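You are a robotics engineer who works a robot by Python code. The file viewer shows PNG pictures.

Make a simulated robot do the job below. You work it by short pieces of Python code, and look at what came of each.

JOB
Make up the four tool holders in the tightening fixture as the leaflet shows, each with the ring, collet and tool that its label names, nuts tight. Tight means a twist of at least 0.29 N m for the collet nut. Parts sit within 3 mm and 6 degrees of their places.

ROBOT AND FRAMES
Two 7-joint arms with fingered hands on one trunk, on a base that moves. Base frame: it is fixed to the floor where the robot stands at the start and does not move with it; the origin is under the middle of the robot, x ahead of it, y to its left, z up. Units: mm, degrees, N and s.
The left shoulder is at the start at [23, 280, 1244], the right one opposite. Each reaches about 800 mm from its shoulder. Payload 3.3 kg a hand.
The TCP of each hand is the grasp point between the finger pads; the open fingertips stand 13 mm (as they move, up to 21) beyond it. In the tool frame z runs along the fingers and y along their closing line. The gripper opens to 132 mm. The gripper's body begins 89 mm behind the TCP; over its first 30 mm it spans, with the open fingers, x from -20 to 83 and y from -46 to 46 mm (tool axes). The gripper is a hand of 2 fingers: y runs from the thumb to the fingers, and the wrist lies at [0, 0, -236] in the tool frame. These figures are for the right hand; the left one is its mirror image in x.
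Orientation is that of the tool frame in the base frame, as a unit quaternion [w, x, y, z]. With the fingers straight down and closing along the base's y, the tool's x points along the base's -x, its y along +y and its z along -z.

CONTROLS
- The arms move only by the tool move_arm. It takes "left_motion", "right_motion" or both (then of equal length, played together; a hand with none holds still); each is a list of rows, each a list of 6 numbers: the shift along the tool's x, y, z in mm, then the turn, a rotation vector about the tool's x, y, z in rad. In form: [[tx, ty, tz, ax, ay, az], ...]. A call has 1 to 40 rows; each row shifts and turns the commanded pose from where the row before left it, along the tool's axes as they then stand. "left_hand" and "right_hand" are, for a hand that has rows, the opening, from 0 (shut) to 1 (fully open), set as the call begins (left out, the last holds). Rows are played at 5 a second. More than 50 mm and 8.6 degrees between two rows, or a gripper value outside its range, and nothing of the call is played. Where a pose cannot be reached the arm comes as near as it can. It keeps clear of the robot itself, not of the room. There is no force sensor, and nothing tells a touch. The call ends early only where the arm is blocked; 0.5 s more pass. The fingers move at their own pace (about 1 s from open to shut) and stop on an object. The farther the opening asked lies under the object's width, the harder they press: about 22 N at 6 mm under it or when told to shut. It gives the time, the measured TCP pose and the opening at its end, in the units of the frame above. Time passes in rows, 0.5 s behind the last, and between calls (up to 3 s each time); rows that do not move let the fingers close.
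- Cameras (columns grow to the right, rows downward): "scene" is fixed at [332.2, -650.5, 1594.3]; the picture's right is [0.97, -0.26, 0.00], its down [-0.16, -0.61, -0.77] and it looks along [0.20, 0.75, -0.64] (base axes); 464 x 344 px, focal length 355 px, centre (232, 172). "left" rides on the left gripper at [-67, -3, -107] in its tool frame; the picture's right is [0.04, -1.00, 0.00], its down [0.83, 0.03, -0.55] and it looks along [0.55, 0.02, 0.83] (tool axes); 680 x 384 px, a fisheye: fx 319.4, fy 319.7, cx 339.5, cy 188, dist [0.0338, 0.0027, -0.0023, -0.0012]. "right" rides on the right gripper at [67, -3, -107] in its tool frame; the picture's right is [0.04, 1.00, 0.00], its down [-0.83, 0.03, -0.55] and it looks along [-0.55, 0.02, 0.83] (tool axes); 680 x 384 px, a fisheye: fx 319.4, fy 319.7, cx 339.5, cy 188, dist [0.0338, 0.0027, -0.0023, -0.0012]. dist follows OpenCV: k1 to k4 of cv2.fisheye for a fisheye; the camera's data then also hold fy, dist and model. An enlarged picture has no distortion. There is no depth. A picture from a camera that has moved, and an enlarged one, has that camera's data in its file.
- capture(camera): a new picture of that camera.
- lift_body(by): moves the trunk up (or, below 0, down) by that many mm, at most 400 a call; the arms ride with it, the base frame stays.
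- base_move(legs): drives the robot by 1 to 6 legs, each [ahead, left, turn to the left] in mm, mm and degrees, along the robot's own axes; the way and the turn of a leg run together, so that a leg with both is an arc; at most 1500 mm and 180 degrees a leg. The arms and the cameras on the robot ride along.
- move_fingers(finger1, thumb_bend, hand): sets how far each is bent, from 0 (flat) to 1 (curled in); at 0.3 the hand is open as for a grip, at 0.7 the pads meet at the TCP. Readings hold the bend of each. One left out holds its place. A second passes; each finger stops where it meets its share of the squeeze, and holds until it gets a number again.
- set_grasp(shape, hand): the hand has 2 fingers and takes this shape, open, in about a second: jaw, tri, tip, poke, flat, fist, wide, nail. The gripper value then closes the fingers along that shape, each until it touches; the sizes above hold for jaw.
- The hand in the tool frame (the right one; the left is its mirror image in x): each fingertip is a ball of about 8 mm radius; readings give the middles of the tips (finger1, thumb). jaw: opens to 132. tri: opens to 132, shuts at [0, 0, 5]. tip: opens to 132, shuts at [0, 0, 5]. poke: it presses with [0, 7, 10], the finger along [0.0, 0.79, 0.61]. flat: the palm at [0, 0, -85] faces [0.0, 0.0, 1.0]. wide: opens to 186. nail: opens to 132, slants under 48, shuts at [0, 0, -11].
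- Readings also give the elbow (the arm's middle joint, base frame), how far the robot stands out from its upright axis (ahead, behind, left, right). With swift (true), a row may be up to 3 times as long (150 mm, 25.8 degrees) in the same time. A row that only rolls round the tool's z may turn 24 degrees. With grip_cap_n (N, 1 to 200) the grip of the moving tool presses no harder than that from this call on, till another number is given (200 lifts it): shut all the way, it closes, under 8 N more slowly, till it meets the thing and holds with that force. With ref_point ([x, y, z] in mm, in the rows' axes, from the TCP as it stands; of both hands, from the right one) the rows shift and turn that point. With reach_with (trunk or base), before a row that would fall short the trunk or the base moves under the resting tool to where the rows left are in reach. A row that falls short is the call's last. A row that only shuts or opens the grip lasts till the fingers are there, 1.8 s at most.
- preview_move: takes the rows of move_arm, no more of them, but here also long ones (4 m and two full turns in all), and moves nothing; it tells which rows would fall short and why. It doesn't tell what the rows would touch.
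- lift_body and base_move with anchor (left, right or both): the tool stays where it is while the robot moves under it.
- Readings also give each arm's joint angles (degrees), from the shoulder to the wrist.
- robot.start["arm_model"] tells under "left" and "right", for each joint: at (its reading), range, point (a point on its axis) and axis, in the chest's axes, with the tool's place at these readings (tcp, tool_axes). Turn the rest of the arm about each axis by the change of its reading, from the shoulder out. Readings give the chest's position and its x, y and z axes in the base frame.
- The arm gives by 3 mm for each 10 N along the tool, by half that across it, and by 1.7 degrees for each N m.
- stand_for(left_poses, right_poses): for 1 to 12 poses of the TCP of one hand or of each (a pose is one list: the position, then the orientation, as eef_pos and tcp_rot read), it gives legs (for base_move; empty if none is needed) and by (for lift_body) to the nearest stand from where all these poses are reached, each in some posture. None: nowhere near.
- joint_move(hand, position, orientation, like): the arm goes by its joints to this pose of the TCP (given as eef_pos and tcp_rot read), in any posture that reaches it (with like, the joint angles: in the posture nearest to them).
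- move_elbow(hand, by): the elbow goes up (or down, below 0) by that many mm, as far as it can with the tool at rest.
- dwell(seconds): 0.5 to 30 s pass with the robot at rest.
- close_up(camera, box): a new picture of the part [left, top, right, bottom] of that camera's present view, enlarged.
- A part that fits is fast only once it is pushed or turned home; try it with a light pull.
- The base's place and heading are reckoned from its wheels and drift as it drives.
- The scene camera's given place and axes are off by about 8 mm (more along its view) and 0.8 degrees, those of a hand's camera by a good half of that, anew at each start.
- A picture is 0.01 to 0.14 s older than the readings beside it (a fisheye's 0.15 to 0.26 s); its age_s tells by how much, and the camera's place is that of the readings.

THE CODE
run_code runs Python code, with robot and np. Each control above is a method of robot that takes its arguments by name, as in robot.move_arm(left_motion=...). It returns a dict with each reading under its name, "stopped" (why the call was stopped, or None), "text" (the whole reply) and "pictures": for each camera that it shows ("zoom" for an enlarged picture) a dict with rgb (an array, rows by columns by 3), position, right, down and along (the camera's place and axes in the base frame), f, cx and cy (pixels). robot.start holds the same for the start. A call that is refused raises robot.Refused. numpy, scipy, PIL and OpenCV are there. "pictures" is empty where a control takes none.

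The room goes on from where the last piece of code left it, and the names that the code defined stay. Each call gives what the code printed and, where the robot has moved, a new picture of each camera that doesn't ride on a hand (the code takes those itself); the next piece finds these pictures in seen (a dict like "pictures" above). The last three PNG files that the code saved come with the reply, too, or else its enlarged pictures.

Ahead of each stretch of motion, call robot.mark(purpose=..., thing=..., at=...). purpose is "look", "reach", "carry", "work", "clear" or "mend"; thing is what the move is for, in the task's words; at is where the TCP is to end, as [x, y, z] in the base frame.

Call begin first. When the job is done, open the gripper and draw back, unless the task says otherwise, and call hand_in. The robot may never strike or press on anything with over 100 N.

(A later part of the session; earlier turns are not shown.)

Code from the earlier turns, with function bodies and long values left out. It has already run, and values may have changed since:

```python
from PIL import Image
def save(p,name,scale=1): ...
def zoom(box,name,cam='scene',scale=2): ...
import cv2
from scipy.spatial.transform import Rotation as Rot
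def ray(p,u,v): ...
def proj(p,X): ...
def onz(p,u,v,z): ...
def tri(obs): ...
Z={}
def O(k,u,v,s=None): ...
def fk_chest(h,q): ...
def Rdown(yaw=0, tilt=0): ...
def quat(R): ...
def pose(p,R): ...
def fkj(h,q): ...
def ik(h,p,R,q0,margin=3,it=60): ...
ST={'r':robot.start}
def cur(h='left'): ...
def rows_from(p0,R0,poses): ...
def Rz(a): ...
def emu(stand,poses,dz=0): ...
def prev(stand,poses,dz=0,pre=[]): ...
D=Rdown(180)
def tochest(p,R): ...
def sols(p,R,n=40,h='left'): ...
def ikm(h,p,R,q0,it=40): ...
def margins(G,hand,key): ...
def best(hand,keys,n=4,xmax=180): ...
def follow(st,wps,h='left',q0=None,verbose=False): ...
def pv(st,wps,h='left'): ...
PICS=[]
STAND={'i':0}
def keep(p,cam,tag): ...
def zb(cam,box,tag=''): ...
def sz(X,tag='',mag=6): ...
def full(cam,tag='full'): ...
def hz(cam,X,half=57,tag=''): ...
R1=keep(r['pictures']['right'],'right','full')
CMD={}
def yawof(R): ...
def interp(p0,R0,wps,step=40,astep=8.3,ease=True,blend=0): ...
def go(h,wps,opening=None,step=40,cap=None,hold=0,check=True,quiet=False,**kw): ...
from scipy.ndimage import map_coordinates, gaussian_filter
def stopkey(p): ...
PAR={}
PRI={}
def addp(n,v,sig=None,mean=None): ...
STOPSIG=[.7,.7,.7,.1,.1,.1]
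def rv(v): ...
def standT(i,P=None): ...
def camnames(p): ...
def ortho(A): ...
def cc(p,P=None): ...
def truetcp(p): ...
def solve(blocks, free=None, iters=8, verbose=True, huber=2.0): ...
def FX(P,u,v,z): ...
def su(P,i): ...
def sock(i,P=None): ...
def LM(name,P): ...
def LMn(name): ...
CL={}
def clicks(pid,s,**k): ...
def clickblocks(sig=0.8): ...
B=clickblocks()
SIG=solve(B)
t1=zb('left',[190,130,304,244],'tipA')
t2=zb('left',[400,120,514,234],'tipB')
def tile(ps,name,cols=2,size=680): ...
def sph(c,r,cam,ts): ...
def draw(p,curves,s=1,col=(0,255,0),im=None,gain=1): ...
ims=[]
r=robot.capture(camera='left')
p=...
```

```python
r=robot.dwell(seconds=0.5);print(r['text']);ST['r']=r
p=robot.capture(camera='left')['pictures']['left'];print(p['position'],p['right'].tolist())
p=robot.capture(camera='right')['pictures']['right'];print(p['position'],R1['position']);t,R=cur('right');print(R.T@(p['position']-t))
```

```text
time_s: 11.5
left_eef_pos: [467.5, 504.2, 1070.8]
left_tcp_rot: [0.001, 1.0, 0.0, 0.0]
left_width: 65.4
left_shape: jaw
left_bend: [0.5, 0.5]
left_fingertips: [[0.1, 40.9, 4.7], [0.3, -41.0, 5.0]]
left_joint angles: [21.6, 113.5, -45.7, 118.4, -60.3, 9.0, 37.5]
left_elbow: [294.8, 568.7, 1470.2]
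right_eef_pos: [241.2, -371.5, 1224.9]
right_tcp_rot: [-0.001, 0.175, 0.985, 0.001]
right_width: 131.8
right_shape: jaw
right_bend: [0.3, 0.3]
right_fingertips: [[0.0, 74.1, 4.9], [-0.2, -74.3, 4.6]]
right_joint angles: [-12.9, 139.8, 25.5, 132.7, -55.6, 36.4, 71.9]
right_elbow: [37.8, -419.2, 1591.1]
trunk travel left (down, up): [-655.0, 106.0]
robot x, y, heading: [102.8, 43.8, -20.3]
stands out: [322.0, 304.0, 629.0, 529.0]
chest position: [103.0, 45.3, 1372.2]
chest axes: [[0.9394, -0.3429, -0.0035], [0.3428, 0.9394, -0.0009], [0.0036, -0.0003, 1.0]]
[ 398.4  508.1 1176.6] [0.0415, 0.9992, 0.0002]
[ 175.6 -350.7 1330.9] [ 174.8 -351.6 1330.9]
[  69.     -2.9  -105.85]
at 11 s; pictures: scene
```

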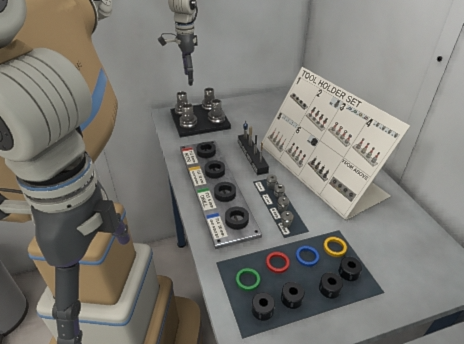

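```python
ANOM={'left':ortho(np.c_[[0.0418,-0.9991,-0.0005],[0.8331,0.0350,-0.5520],[0.5516,0.0225,0.8338]]),'right':ortho(np.c_[[0.0418,0.9991,0.0005],[-0.8331,0.0350,-0.5520],[-0.5516,0.0225,0.8338]])}
CNOM={'left':np.array([-66.6,-3.1,-106.5]),'right':np.array([66.6,-3.1,-106.5])}
def tcp_from(p):
    A=ortho(np.c_[p['right'],p['down'],p['along']]);R=A@ANOM[p['cam']].T
    return p['position']-R@CNOM[p['cam']],R
def keep(p,cam,tag):
    p=dict(p);p['cam']=cam;p['stand']=STAND['i'];p['tag']=tag
    if cam!='scene':
        p['read']=cur(cam);p['tcp']=tcp_from(p);p['tips']=np.array(ST['r'][cam+'_fingertips']);p['cmd']=CMD.get(cam)
    PICS.append(p);p['id']=len(PICS)-1;return p
for p in PICS:
    if p['cam']!='scene' and 'read' not in p: p['read']=p['tcp'];p['tcp']=tcp_from(p)
for i in (11,15,21,26,34): p=PICS[i];print(i,p['tcp'][0]-p['read'][0],np.degrees(Rot.from_matrix(p['tcp'][1]@p['read'][1].T).as_rotvec()))
def toolpose(p,P):
    s=P[stopkey(p)];t,R0=p['tcp'];R,tt=standT(p['stand'],P);return R@(t+s[:3])+tt,R@rv(s[3:])@R0
def circ(c,r,ts,R=None):
    ts=np.radians(ts);X=np.c_[r*np.cos(ts),r*np.sin(ts),0*ts]
    return c+(X if R is None else X@R.T)
def prep(p):
    if '_g' not in p:p['_g']=gaussian_filter(p['rgb'].astype(np.float32),(1,1,0))
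    return p['_g']
def edges(p,fn,ts,rng_=6,pol=0,ming=2.,dt=0.01,first=0,col=None):
    # fn(P,cam,ts)->3D ; normal = left-hand turn of the tangent
    c=cc(p);uv=proj(c,fn(PAR,c,ts));tg=proj(c,fn(PAR,c,ts+dt))-uv;tg/=np.linalg.norm(tg,axis=1)[:,None]+1e-12
    n=np.c_[tg[:,1],-tg[:,0]];g=prep(p);H,W=g.shape[:2]
    s=np.arange(-rng_-1,rng_+1.01,.5);prof=0
    for o in(-2,0,2):
        q=uv[:,None,:]+n[:,None,:]*s[None,:,None]+tg[:,None,:]*o
        prof=prof+np.stack([map_coordinates(g[...,k],[q[...,1],q[...,0]],order=1,mode='nearest') for k in range(3)],-1)/3
    d=prof[:,2:]-prof[:,:-2];s=s[1:-1]
    if col is not None:G=d@np.array(col,float);G=G*pol if pol else np.abs(G)
    else:G=np.linalg.norm(d,axis=2)/1.732 if pol==0 else pol*d.mean(2)
    j=np.argmax(G*np.exp(-.5*(s/(1.5*rng_))**2),1);i=np.arange(len(ts));jj=np.clip(j,1,len(s)-2)
    a,b,cg=G[i,jj-1],G[i,jj],G[i,jj+1];den=a-2*b+cg
    off=s[jj]+.5*np.clip(.5*(a-cg)/np.where(den<-1e-9,den,-1e9),-1,1)
    m=uv+n*off[:,None]
    ok=(j==jj)&(b>ming)&(m[:,0]>3)&(m[:,0]<W-4)&(m[:,1]>3)&(m[:,1]<H-4)&(uv[:,0]>0)&(uv[:,0]<W)&(uv[:,1]>0)&(uv[:,1]<H)
    return ts[ok],m[ok],n[ok]
class F:
    def __init__(s,p,names,fn,ts,lab='',sig=1.,**kw):
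        s.p=p;s.names=names;s.fn=fn;s.ts=np.array(ts,float);s.kw=kw;s.lab=lab;s.sig=sig;camnames(p)
    def meas(s,rng_):
        s.t,s.m,s.n=edges(s.p,s.fn,s.ts,rng_,**s.kw);return s
    def res(s,P):
        c=cc(s.p,P);return ((proj(c,s.fn(P,c,s.t))-s.m)*s.n).sum(1)/s.sig
    def block(s):return(camnames(s.p)+s.names,s.res,(s.p['id'],s.lab))
def fit(Fs,extra=[],rngs=(6,3),free=None,iters=5,huber=1.):
    for r in rngs:
        for f in Fs:f.meas(r)
        SIG=solve([f.block() for f in Fs if len(f.t)>2]+extra,free,iters,huber=huber)
    return SIG
def show(p,Fs,s=1,gain=1.3,crop=None):
    im=cv2.resize(np.clip(p['rgb']*float(gain),0,255).astype(np.uint8),None,fx=s,fy=s,interpolation=cv2.INTER_CUBIC);c=cc(p)
    for f in Fs:
        if f.p is not p:continue
        if hasattr(f,'m'):
            for u,v in (f.m+.5)*s-.5:cv2.circle(im,(int(u*16),int(v*16)),28,(255,0,0),-1,cv2.LINE_AA,4)
        im=draw(p,[f.fn(PAR,c,f.ts)],s,im=im)
    return im
def rep(Fs):
    for f in Fs:
        if len(f.t):r=f.res(PAR)*f.sig;print(f.p['id'],f.lab,'n%d/%d'%(len(f.t),len(f.ts)),'med %.2f mad %.2f'%(np.median(r),np.median(np.abs(r))),end=' | ')
    print()
def azim(p,X):d=cc(p)['position']-X;return np.degrees(np.arctan2(d[1],d[0]))
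addp('sr',[35,.0]);addp('bl',[0.],1);addp('br',[0.],1);addp('bs',[0.],1)
def f_label(p,i):
    def fn(P,c,ts):
        l=P['lab'];k=np.floor(ts).astype(int)%4;fr=ts-np.floor(ts)
        U=np.array([l[0],l[0],l[1],l[1],l[0]]);V=np.array([l[2],l[3],l[3],l[2],l[2]])
        return FX(P,su(P,i)+U[k]+(U[k+1]-U[k])*fr,V[k]+(V[k+1]-V[k])*fr,P['fz'][0])
    ts=np.r_[np.linspace(.15,.85,6),1+np.linspace(.05,.95,10),2+np.linspace(.15,.85,6),3+np.linspace(.05,.95,10)]
    return F(p,['fx','fz','lab'],fn,ts,'lab%d'%i,dt=.001,ming=3)
def f_sock(p,i):
    a=azim(p,sock(i))
    top=F(p,['fx','fz','sr'],lambda P,c,ts:circ(sock(i,P),P['sr'][0],ts),a+180+np.linspace(-75,75,20),'st%d'%i,ming=3)
    bot=F(p,['fx','fz','sr'],lambda P,c,ts:circ(FX(P,su(P,i),0,P['fz'][0]),P['sr'][0],ts),a+np.linspace(-75,75,16),'sb%d'%i,sig=1.5,ming=3)
    return[top,bot]
def inview(p,X,m=0):
    c=cc(p);u,v=proj(c,X)[0];H,W=p['rgb'].shape[:2];return m<u<W-m and m<v<H-m and (X-c['position'])@c['along']>0
Fs=[]
for pid in (1,2,13,17,18,24,27,28,29,36,37):
    p=PICS[pid]
    for i in range(1,5):
        if inview(p,sock(i)):Fs+=f_sock(p,i)
        if inview(p,FX(PAR,su(PAR,i),-58,867)):Fs.append(f_label(p,i))
PRI['fx'][0][3]=110;PRI['fx'][1][3]=.05
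SIG=fit(Fs,clickblocks(2.))
for n in SIG:print(n,PAR[n],SIG[n])
rep(Fs)
tile([show(PICS[i],Fs) for i in(1,2,28,29,36,37)],'a.png',3,600)
tile([show(PICS[i],Fs) for i in(13,17,18,24)],'b.png',2,600)
```

```text
11 [ 0.43 -0.59  0.05] [ 0.1  -0.12 -0.07]
15 [-2.03 -0.46 -0.18] [-0.03 -0.02 -0.02]
21 [1.06 0.37 0.44] [-0.01 -0.02 -0.04]
26 [-1.02 -0.46  0.4 ] [-0.02 -0.02 -0.  ]
34 [-2.5   0.75 -0.8 ] [ 0.1   0.   -0.04]
m_scene [-10.33  -6.8    9.46  -0.11  -0.33  -0.6 ] [3.66 2.52 2.18 0.08 0.16 0.16]
fx [494.13 170.77   3.69 110.01] [0.95 0.46 0.18 0.05]
fz [869.29 891.72] [2.79 2.8 ]
sr [32.93  0.  ] [   0.04 1000.  ]
lab [ 44.82 -45.05 -39.94 -75.95] [0.07 0.07 0.05 0.07]
m_right [-1.26 -0.17  3.71  0.32  0.24 -0.34] [1.05 2.73 2.76 0.12 0.14 0.17]
stand0 [-2.89  2.6   0.14] [1.59 1.46 0.15]
stop_right_0_208.9_-347.5_1199.9 [-0.06  0.05  0.14  0.03  0.    0.02] [0.69 0.69 0.64 0.08 0.08 0.1 ]
m_left [-2.21  1.16 -2.31  0.3  -0.05  0.53] [0.62 1.6  2.32 0.07 0.12 0.16]
stand1 [ 0. -0.  0.] [0. 0. 0.]
stop_left_1_626.6_346.1_1399.4 [ 0.66 -0.1  -0.39 -0.03 -0.05 -0.06] [0.62 0.62 0.49 0.07 0.08 0.06]
stop_right_1_174.8_-351.6_1330.9 [ 0.08 -0.12 -0.23 -0.02  0.02 -0.  ] [0.69 0.68 0.64 0.08 0.08 0.1 ]
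stop_left_1_529.8_509.3_1298.4 [-0.65 -0.51 -0.57  0.09  0.02 -0.02] [0.57 0.56 0.48 0.07 0.08 0.06]
stop_left_1_398.4_508.0_1176.6 [ 0.03  0.61  1.04  0.03 -0.12  0.06] [0.62 0.62 0.47 0.07 0.08 0.06]
sfl [517.15 390.72 869.65] [0.76 0.74 3.33]
snl [413.2  384.08 869.64] [0.8  0.77 2.92]
sfr [545.29 -44.35 870.11] [1.73 1.24 3.19]
snr [441.49 -50.93 869.81] [1.81 1.22 3.15]
mat0 [ 422.21 -104.73  854.61] [1.98 1.32 3.17]
hD [561.73 526.01 953.88] [0.79 0.76 2.98]
hB [555.14 625.67 954.46] [1.05 1.78 3.47]
hC [451.58 519.01 953.42] [0.73 0.69 3.1 ]
hA [444.71 619.6  952.56] [0.93 1.15 3.35]
rnr [410.15 471.33 872.8 ] [0.68 0.71 3.08]
rfr [609.1  484.   872.95] [0.87 0.76 3.11]
mat1 [ 435.03 -303.07  854.38] [2.95 1.23 4.04]
mat2 [ 782.61 -280.6   855.42] [3.85 1.78 3.73]
mat3 [771.29 -81.43 854.48] [4.11 2.66 4.02]
1 st1 n19/20 med -0.07 mad 0.13 | 1 sb1 n16/16 med -0.04 mad 0.09 | 1 lab1 n32/32 med 0.16 mad 0.20 | 1 st2 n19/20 med -0.08 mad 0.08 | 1 sb2 n16/16 med -0.02 mad 0.07 | 1 lab2 n32/32 med 0.15 mad 0.15 | 2 lab2 n20/32 med 0.20 mad 0.20 | 2 st3 n20/20 med -0.04 mad 0.04 | 2 sb3 n16/16 med -0.02 mad 0.03 | 2 lab3 n32/32 med 0.06 mad 0.13 | 2 st4 n20/20 med -0.02 mad 0.05 | 2 sb4 n10/16 med -0.07 mad 0.11 | 2 lab4 n19/32 med 0.06 mad 0.10 | 13 st1 n20/20 med 0.14 mad 0.18 | 13 sb1 n16/16 med 0.45 mad 0.45 | 13 lab1 n32/32 med 0.00 mad 0.10 | 13 st2 n19/20 med 0.07 mad 0.10 | 13 sb2 n16/16 med 0.35 mad 0.35 | 13 lab2 n32/32 med 0.03 mad 0.08 | 13 st3 n20/20 med 0.00 mad 0.10 | 13 sb3 n16/16 med 0.20 mad 0.20 | 13 lab3 n32/32 med -0.09 mad 0.15 | 13 lab4 n16/32 med 0.03 mad 0.08 | 17 st1 n16/20 med 0.06 mad 0.17 | 17 sb1 n16/16 med -0.05 mad 0.15 | 17 lab1 n32/32 med 0.09 mad 0.10 | 17 st2 n20/20 med 0.20 mad 0.20 | 17 sb2 n16/16 med -0.25 mad 0.40 | 17 lab2 n32/32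 med 0.23 mad 0.26 | 18 st3 n20/20 med -0.05 mad 0.07 | 18 sb3 n16/16 med -0.09 mad 0.26 | 18 lab3 n29/32 med -0.09 mad 0.25 | 18 st4 n20/20 med 0.08 mad 0.13 | 18 sb4 n16/16 med -0.24 mad 0.25 | 18 lab4 n20/32 med 0.10 mad 0.32 | 24 st2 n5/20 med 0.06 mad 0.08 | 24 sb2 n16/16 med 0.27 mad 0.27 | 24 lab2 n17/32 med 0.05 mad 0.08 | 24 st3 n20/20 med 0.13 mad 0.13 | 24 sb3 n16/16 med 0.21 mad 0.21 | 24 lab3 n32/32 med -0.00 mad 0.09 | 24 st4 n20/20 med 0.03 mad 0.05 | 24 sb4 n14/16 med 0.24 mad 0.24 | 24 lab4 n32/32 med 0.02 mad 0.06 | 27 st1 n20/20 med 0.04 mad 0.09 | 27 sb1 n16/16 med -0.02 mad 0.49 | 27 lab1 n32/32 med 0.13 mad 0.15 | 28 st1 n20/20 med 0.04 mad 0.09 | 28 sb1 n14/16 med -0.13 mad 0.26 | 28 lab1 n32/32 med 0.10 mad 0.12 | 28 st2 n20/20 med -0.11 mad 0.11 | 28 sb2 n15/16 med 0.03 mad 0.22 | 28 lab2 n28/32 med 0.06 mad 0.12 | 29 st3 n17/20 med 0.17 mad 0.22 | 29 sb3 n16/16 med -0.11 mad 0.22 | 29 lab3 n29/32 med 0.07 mad 0.12 | 29 st4 n20/20 med -0.11 mad 0.15 | 29 sb4 n16/16 med -0.20 mad 0.21 | 29 lab4 n27/32 med -0.04 mad 0.10 | 36 st1 n20/20 med -0.05 mad 0.06 | 36 sb1 n7/16 med -0.13 mad 0.37 | 36 lab1 n30/32 med -0.13 mad 0.13 | 36 st2 n20/20 med -0.05 mad 0.10 | 36 sb2 n12/16 med 0.11 mad 0.46 | 36 lab2 n25/32 med -0.05 mad 0.21 | 37 st2 n20/20 med -0.10 mad 0.11 | 37 sb2 n5/16 med 0.35 mad 0.39 | 37 lab2 n23/32 med -0.05 mad 0.12 | 37 st3 n13/20 med -0.18 mad 0.18 | 37 sb3 n16/16 med -0.03 mad 0.17 | 37 lab3 n31/32 med -0.05 mad 0.11 | 37 st4 n17/20 med -0.12 mad 0.32 | 37 sb4 n16/16 med 0.13 mad 0.22 | 37 lab4 n18/32 med -0.12 mad 0.12 |
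at 11 s; pictures: a.png, b.png
```

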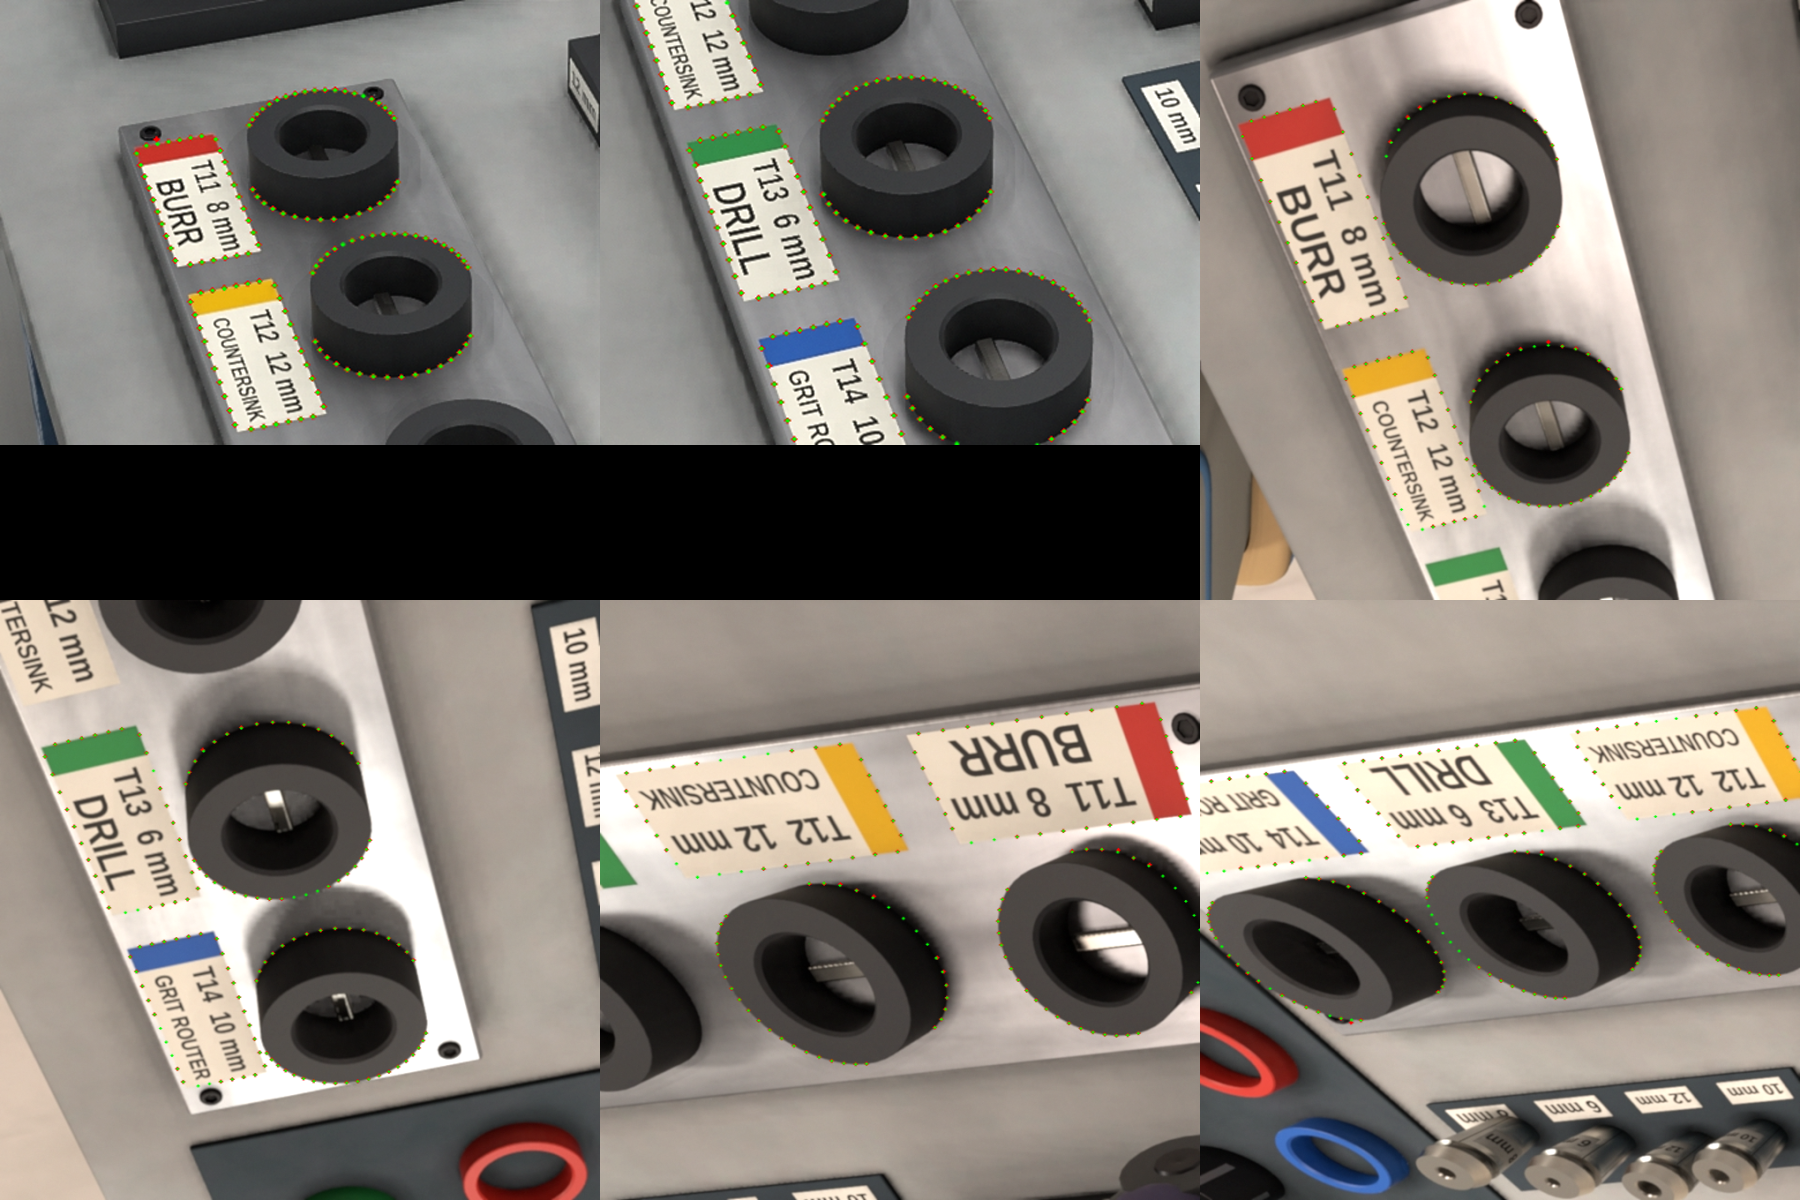

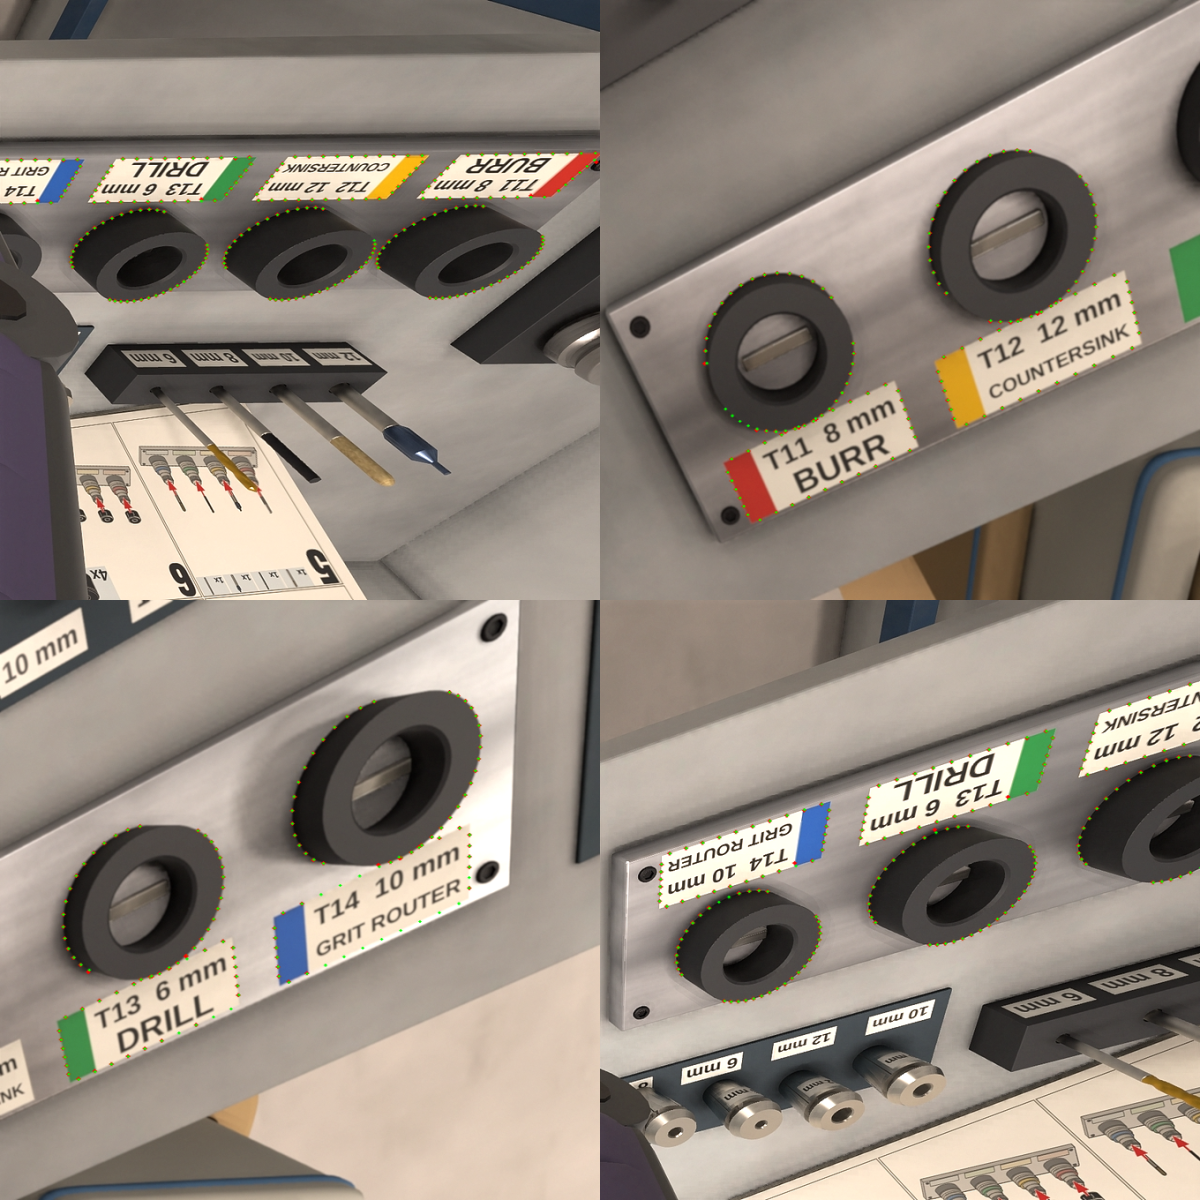

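```python
addp('hg',[16.5,20.,31.5,-57.])  # rim inner r, nose r, flange r, flange top dz
addp('hz',[953.])
for k in 'ABCD':addp('H'+k,PAR['h'+k][:2])
def hc(P,k,dz=0):return np.r_[P['H'+k],P['hz'][0]+dz]
def f_holder(p,k):
    a=azim(p,hc(PAR,k))
    return[F(p,['H'+k,'hz','hg'],lambda P,c,ts:circ(hc(P,k),P['hg'][0],ts),np.arange(0,360,12),'rim'+k,ming=3),
           F(p,['H'+k,'hz','hg'],lambda P,c,ts:circ(hc(P,k,P['hg'][3]),P['hg'][2],ts),a+180+np.r_[np.linspace(-100,-60,6),np.linspace(60,100,6)],'fl'+k,ming=3)]
FH=[]
for pid,ks in((0,'ABCD'),(16,'ABCD'),(27,'C'),(35,'CAD')):
    for k in ks:FH+=f_holder(PICS[pid],k)
addp('tipl',[0,0,5,8.],[.2,.5,.5,1.])
def f_tip(p,sgn,y,ts,hand='left'):
    n='tip'+hand[0]
    def fn(P,c,ts):
        t,R=toolpose(p,P);g=P[n];return sph(t+R@[g[0],sgn*(y+g[1]),g[2]],g[3],c,ts)
    return F(p,[n],fn,ts,'tip%d'%sgn,sig=2.,col=[.3,.7,-.4],ming=1)
FT=[f_tip(PICS[19],1,74.3,np.linspace(-130,20,16)),f_tip(PICS[20],-1,74.3,np.linspace(160,310,16)),f_tip(t1,1,40.8,np.linspace(-110,50,16)),f_tip(t2,-1,40.8,np.linspace(130,290,16))]
fit(FH,rngs=(10,6,3),free=lambda n:n in('hg','hz') or n[0]=='H')
SIG=fit(Fs+FH+FT,clickblocks(2.),rngs=(14,6,3)) if False else None
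for f in FT:f.meas(22)
for f in Fs+FH:f.meas(3)
SIG=solve([f.block() for f in Fs+FH+FT if len(f.t)>2]+clickblocks(2.),huber=1.)
for n in SIG:
    if n[0] not in 'sr' or n[:2]=='st':print(n,PAR[n],SIG[n])
rep(FH+FT)
tile([show(PICS[i],FH) for i in(0,16,27,35)],'a.png',2,680)
tile([show(f.p,FT) for f in FT],'b.png',2,500)
```

```text
m_scene [-11.54  -5.57  10.21  -0.13  -0.29  -0.57] [1.71 1.17 1.26 0.05 0.07 0.07]
fx [493.77 170.61   3.64 110.  ] [0.56 0.44 0.07 0.05]
fz [867.37 889.82] [0.72 0.72]
lab [ 44.8  -45.06 -39.94 -75.94] [0.06 0.06 0.05 0.06]
m_right [-1.35 -1.86  4.87  0.32  0.21 -0.3 ] [1.01 1.53 1.38 0.11 0.11 0.11]
stand0 [-2.94  2.78  0.13] [1.58 1.3  0.15]
stop_right_0_208.9_-347.5_1199.9 [-0.06  0.05  0.12  0.03 -0.    0.02] [0.69 0.69 0.64 0.08 0.08 0.1 ]
m_left [-1.86  0.37 -0.13  0.25 -0.08  0.56] [0.17 0.35 0.49 0.06 0.06 0.04]
stand1 [ 0. -0.  0.] [0. 0. 0.]
stop_left_1_626.6_346.1_1399.4 [ 1.78 -0.21 -0.45 -0.08 -0.01 -0.07] [0.5  0.46 0.42 0.06 0.07 0.06]
stop_right_1_174.8_-351.6_1330.9 [ 0.06 -0.12 -0.28 -0.02  0.02 -0.  ] [0.69 0.68 0.64 0.08 0.08 0.1 ]
stop_left_1_529.8_509.3_1298.4 [-0.86  0.04 -0.6   0.11  0.02 -0.03] [0.45 0.45 0.44 0.07 0.07 0.06]
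stop_left_1_398.4_508.0_1176.6 [-0.85  0.16  1.2   0.03 -0.12  0.04] [0.5  0.43 0.42 0.06 0.07 0.06]
HA [445.39 618.23] [0.5  0.48]
hz [953.88] [0.72]
hg [ 16.37  20.    31.45 -53.57] [   0.03 1000.      0.06    0.26]
HB [555.11 625.25] [0.5  0.49]
HC [451.75 518.5 ] [0.45 0.44]
HD [561.43 525.45] [0.46 0.44]
tipl [-0.2   0.46  4.93  8.35] [0.18 0.14 0.49 0.08]
mat0 [ 421.56 -104.84  852.75] [1.22 1.28 1.66]
hD [561.77 525.75 951.73] [0.7  0.71 1.27]
hB [555.3  625.22 952.53] [0.83 1.69 2.1 ]
hC [451.55 518.87 951.06] [0.63 0.65 1.53]
hA [444.82 619.75 949.79] [0.68 1.09 1.94]
mat1 [ 434.2  -303.2   852.49] [2.03 1.2  3.07]
mat2 [ 782.   -281.05  853.46] [3.19 1.55 2.61]
mat3 [770.82 -81.82 852.53] [3.8  2.52 2.99]
0 rimA n30/30 med -0.12 mad 0.37 | 0 flA n6/12 med -0.11 mad 0.82 | 0 rimB n30/30 med -0.06 mad 0.32 | 0 flB n4/12 med 0.47 mad 0.56 | 0 rimC n30/30 med -0.20 mad 0.37 | 0 flC n12/12 med 0.33 mad 0.33 | 0 rimD n30/30 med -0.21 mad 0.31 | 0 flD n12/12 med 0.31 mad 0.60 | 16 rimA n29/30 med -0.08 mad 0.09 | 16 flA n11/12 med 0.15 mad 0.26 | 16 rimB n29/30 med -0.14 mad 0.20 | 16 flB n12/12 med 0.19 mad 0.27 | 16 rimC n30/30 med -0.05 mad 0.22 | 16 flC n12/12 med 0.12 mad 0.15 | 16 rimD n30/30 med -0.03 mad 0.30 | 16 flD n12/12 med 0.13 mad 0.37 | 27 rimC n25/30 med 0.39 mad 0.39 | 27 flC n6/12 med -0.45 mad 0.45 | 35 rimC n30/30 med 0.31 mad 0.43 | 35 flC n12/12 med -0.77 mad 0.77 | 35 rimA n30/30 med -0.08 mad 0.35 | 35 flA n12/12 med 0.05 mad 0.18 | 35 rimD n30/30 med -0.06 mad 0.25 | 35 flD n12/12 med -0.08 mad 0.08 | 19 tip1 n16/16 med 0.73 mad 1.14 | 20 tip-1 n16/16 med 0.51 mad 1.51 | 46 tip1 n16/16 med -0.23 mad 1.42 | 47 tip-1 n16/16 med -1.09 mad 1.18 |
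at 11 s; pictures: a.png, b.png
```

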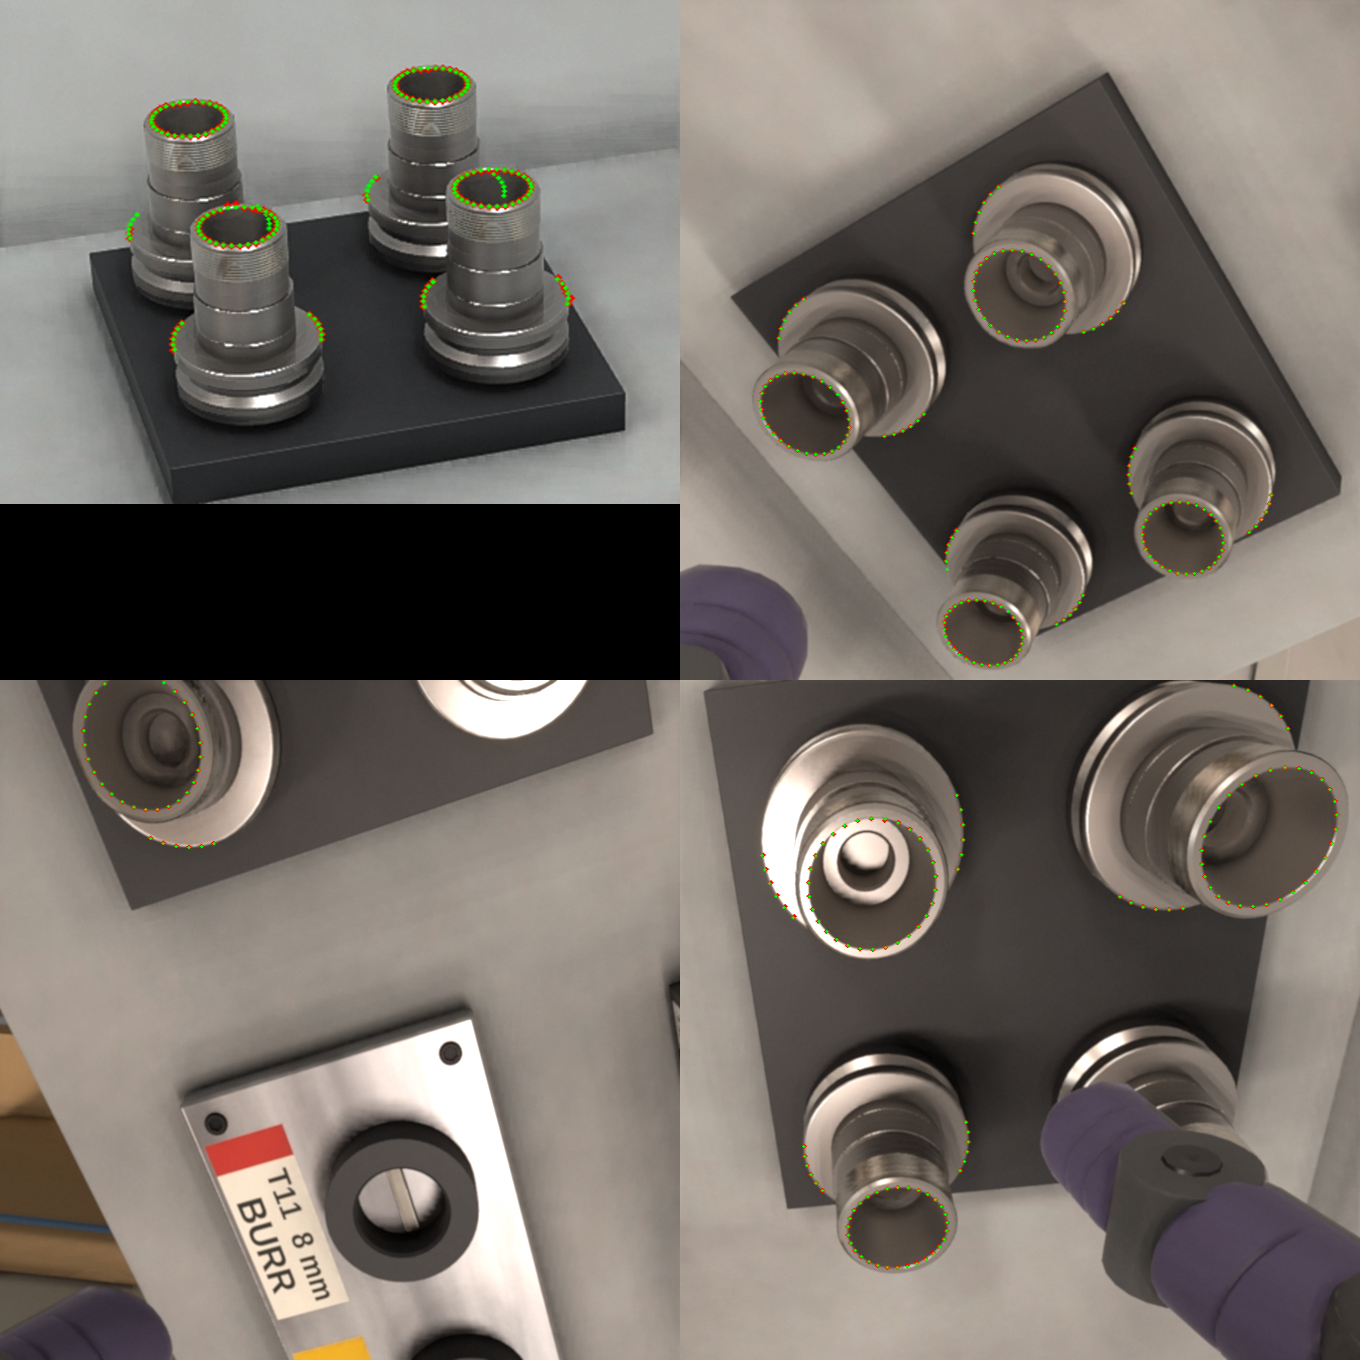

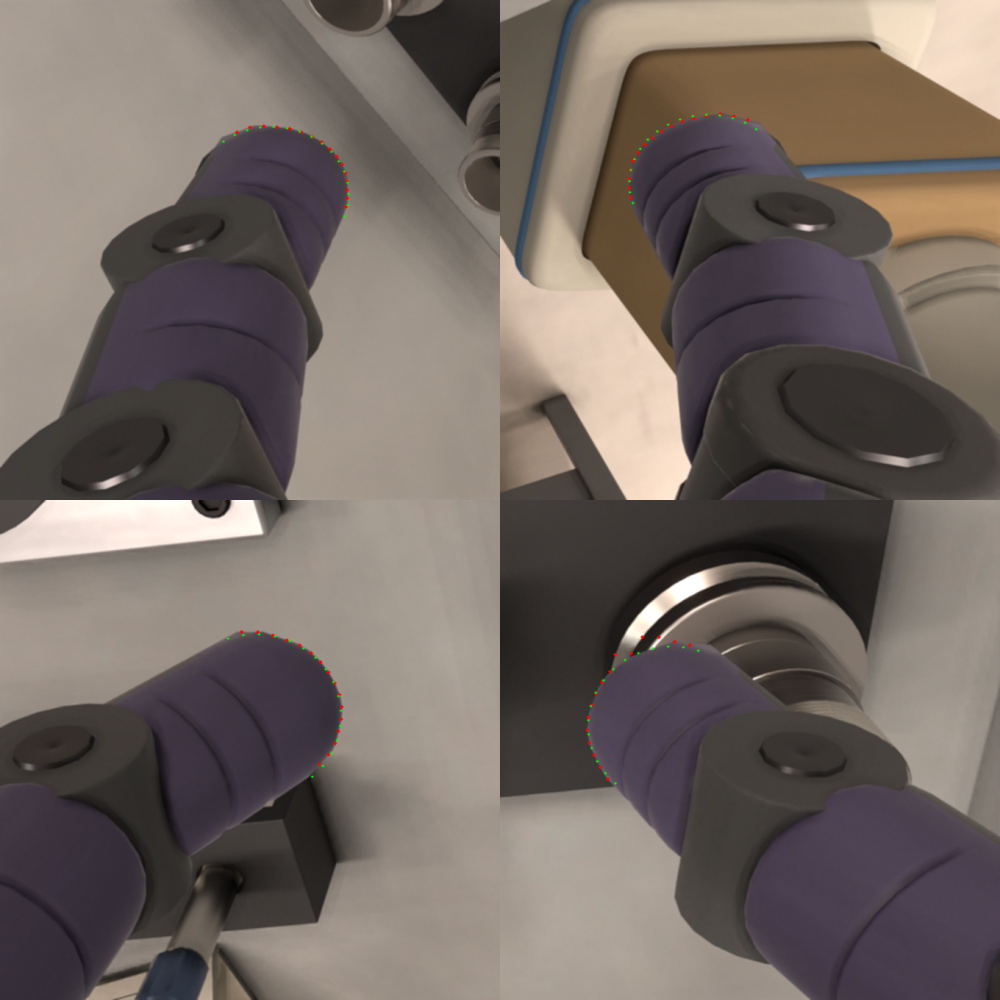

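```python
STOPSIG=[1.2,1.2,1.2,.12,.12,.12]
OFF={}
def setoff(p):
    h=p['cam'];t,R=truetcp(p);OFF[h]=(t-CMD[h][0],R@CMD[h][1].T)
    print('true',t,'yaw %.2f'%yawof(R),'tilt',np.degrees(R[:2,2]),'off',OFF[h][0],np.degrees(Rot.from_matrix(OFF[h][1]).as_rotvec()),'stopcorr',PAR[stopkey(p)])
    return t,R
def gt(h,wps,**kw):
    o,Ro=OFF[h]
    return go(h,[(np.array(w[0],float)-o,Ro.T@w[1])+tuple(w[2:]) for w in wps],**kw)
p=Z['s_hold'];c=cc(p)
def zof(c,u,v,cen,r):
    # z at which the ray meets the near side of a cylinder
    d=ray(c,u,v);o=c['position'][:2]-cen[:2];a=d[:2]@d[:2];b=o@d[:2];q=b*b-a*(o@o-r*r)
    return (c['position']+d*(-b-np.sqrt(q))/a)[2]
for v,r in((340,20),(380,20),(421,21),(466,21),(483,21),(510,31.5),(523,31.5),(572,31.5)):print(v,r,zof(c,315/2,v/2,PAR['HC'],r))
setoff(PICS[35]);OFF['left']=(OFF['left'][0],np.eye(3))
robot.mark(purpose='reach',thing='tool holder',at=[452,518,941])
r=gt('left',[([*PAR['HC'],985],D),([*PAR['HC'],941],D,25)])
p=full('left');save(p,'a.png',1.5)
a=hz('left',hc(PAR,'C',-10),100,'C');b=hz('left',[485,280,875],70,'S12');c=hz('left',hc(PAR,'D',-30),57,'D');s=sz(hc(PAR,'C',-20))
tile([a,b,c,s],'b.png')
```

```text
340 20 952.454218573415
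380 20 938.7493698014941
421 21 925.062589209749
466 21 909.1437333690945
483 21 903.0550177789406
510 31.5 899.7511724271725
523 31.5 895.0667077409277
572 31.5 877.1942468947367
true [ 464.15  505.12 1071.29] yaw -179.88 tilt [0.12 0.01] off [-0.85  0.12  1.29] [ 0.01 -0.12  0.12] stopcorr [-0.85  0.16  1.2   0.03 -0.12  0.04]
t 13.0 rows 6 at [454.2 517.7 940.8] yaw 180.0 err [ 1.6  -0.69  1.09] rot err [-0.11  0.11  0.  ] w 65.4 q [ 16.  98. -61. 106. -44.  -4.  29.] stopped None
at 13 s; pictures: scene, a.png, b.png
```

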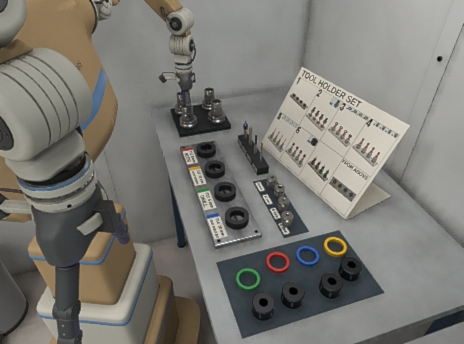

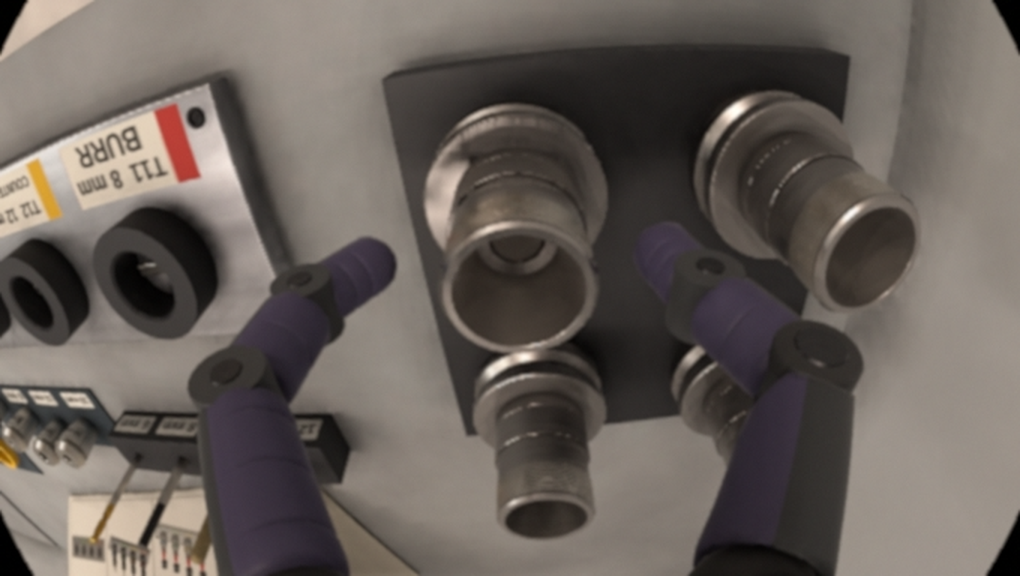

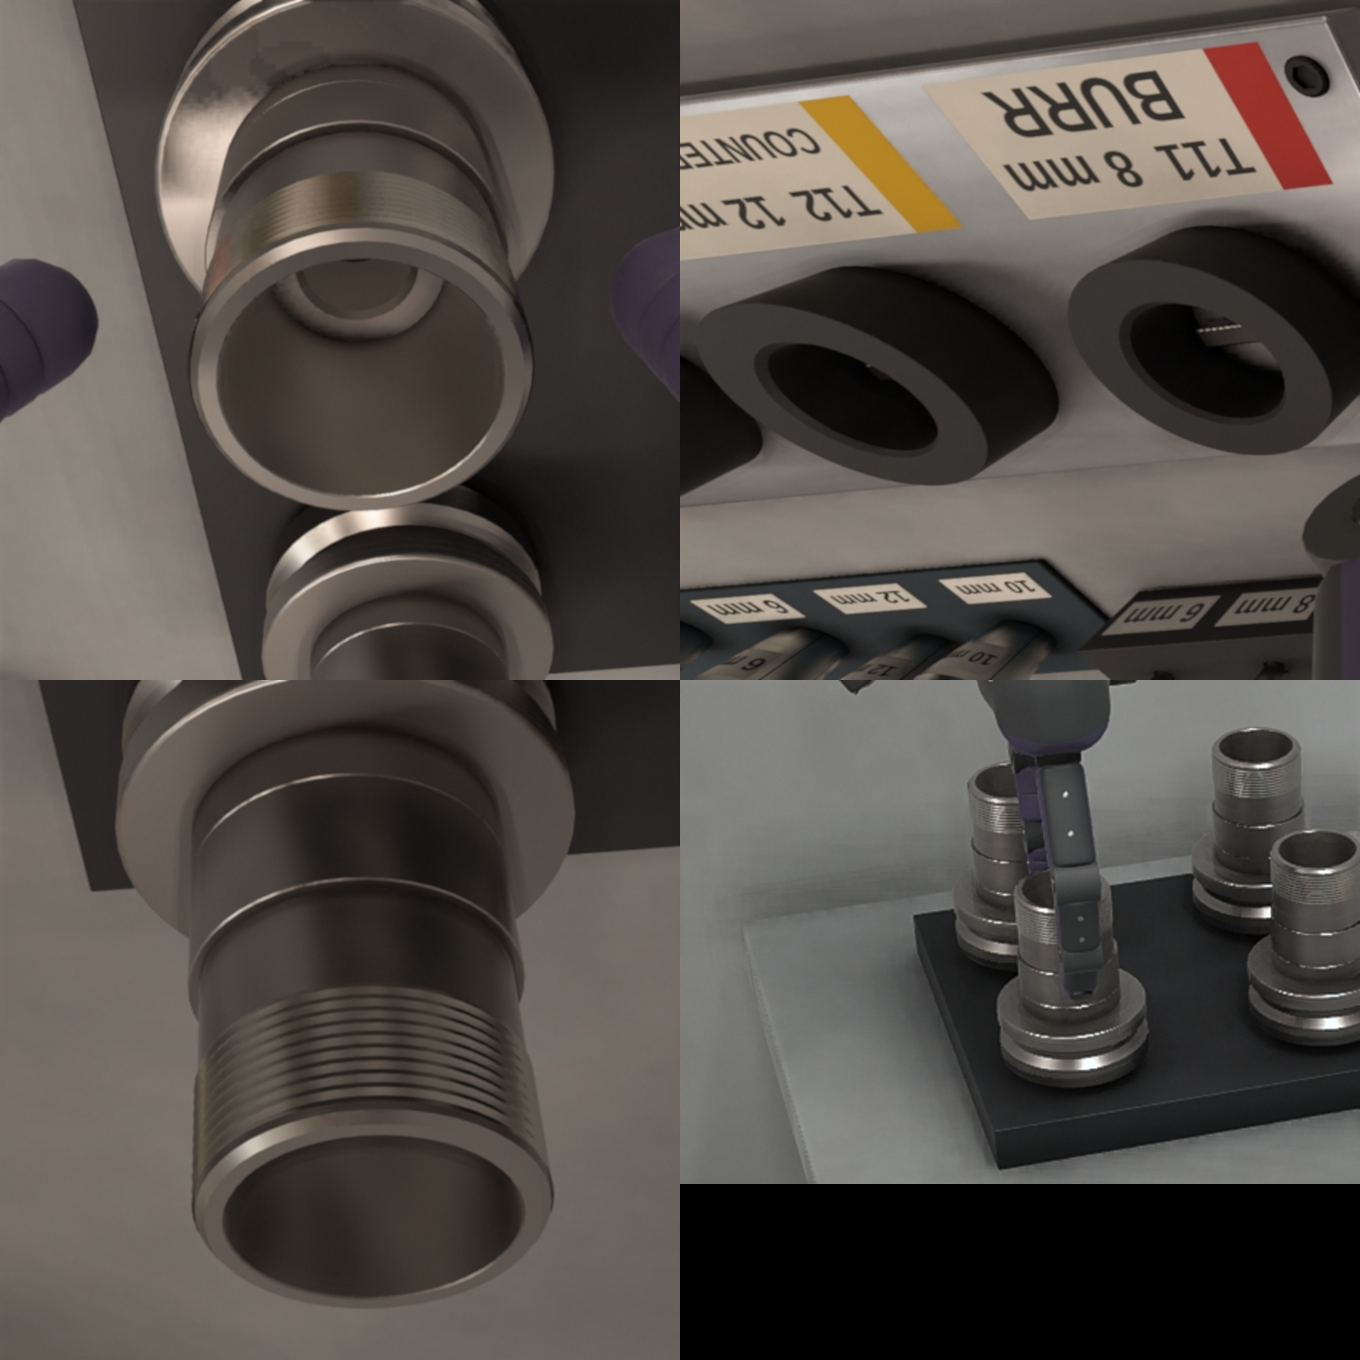

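```python
N=f_holder(a,'C')+f_holder(c,'D')+f_sock(b,1)+f_sock(b,2)+[f_label(b,1),f_label(b,2)]
def loc(p,N,rngs=(25,8,3)):
    k=stopkey(p);fit(N,rngs=rngs,free=lambda n:n==k)
loc(a,N);rep(N);setoff(a);print(PAR['HC'], a['read'][0]-truetcp(a)[0])
FH+=N
```

```text
49 rimC n29/30 med 0.23 mad 0.47 | 49 flC n11/12 med -0.10 mad 0.25 | 51 rimD n30/30 med -0.29 mad 0.37 | 51 flD n12/12 med 0.02 mad 0.12 | 50 st1 n18/20 med 0.08 mad 0.14 | 50 sb1 n4/16 med -0.36 mad 0.41 | 50 st2 n16/20 med 0.14 mad 0.20 | 50 sb2 n16/16 med 0.39 mad 0.49 | 50 lab1 n28/32 med 0.13 mad 0.29 | 50 lab2 n21/32 med 0.04 mad 0.09 | 
true [451.61 517.77 942.53] yaw -179.95 tilt [-0.14 -0.09] off [-0.99 -0.62  2.82] [-0.09  0.14  0.05] stopcorr [-1.55 -0.25  3.29 -0.04  0.17  0.04]
[451.75 518.5 ] [ 2.59 -0.07 -1.73]
at 13 s; pictures: none, as the robot has not moved
```

```python
OFF['left']=(OFF['left'][0],np.eye(3))
r=go('left',[],opening=0,hold=1);print(r['left_fingertips'],r['left_bend'])
robot.mark(purpose='carry',thing='tool holder',at=[*sock(4)[:2],960])
r=gt('left',[([*PAR['HC'],1005],D,18)]);print(r['left_fingertips'])
p=full('left');save(p,'a.png',1.5)
a=hz('left',hc(PAR,'C',55),100,'held');b=hz('left',[485,280,875],70,'S12');c=hz('left',hc(PAR,'A',-30),70,'A');s=sz(hc(PAR,'C',0))
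save(s,'b.png',2.5);tile([a,b,c],'c.png',3,600)
```

```text
t 14.9 rows 1 at [451.9 518.2 939.9] yaw 179.9 err [-0.7  -0.19  0.19] rot err [ 0.    0.   -0.11] w 33.3 q [ 16.  98. -61. 106. -44.  -4.  29.] stopped None
[[0.2, 23.3, 4.3], [-0.2, -25.1, 4.2]] [0.61, 0.6]
t 16.2 rows 5 at [ 453.2  518.6 1003.2] yaw 179.9 err [ 0.45 -0.52  1.02] rot err [ 0.    0.   -0.11] w 32.2 q [ 19. 108. -58. 114. -49.   1.  33.] stopped None
[[0.2, 23.3, 4.3], [-0.3, -23.9, 3.7]]
at 16 s; pictures: scene, a.png, b.png, c.png
```

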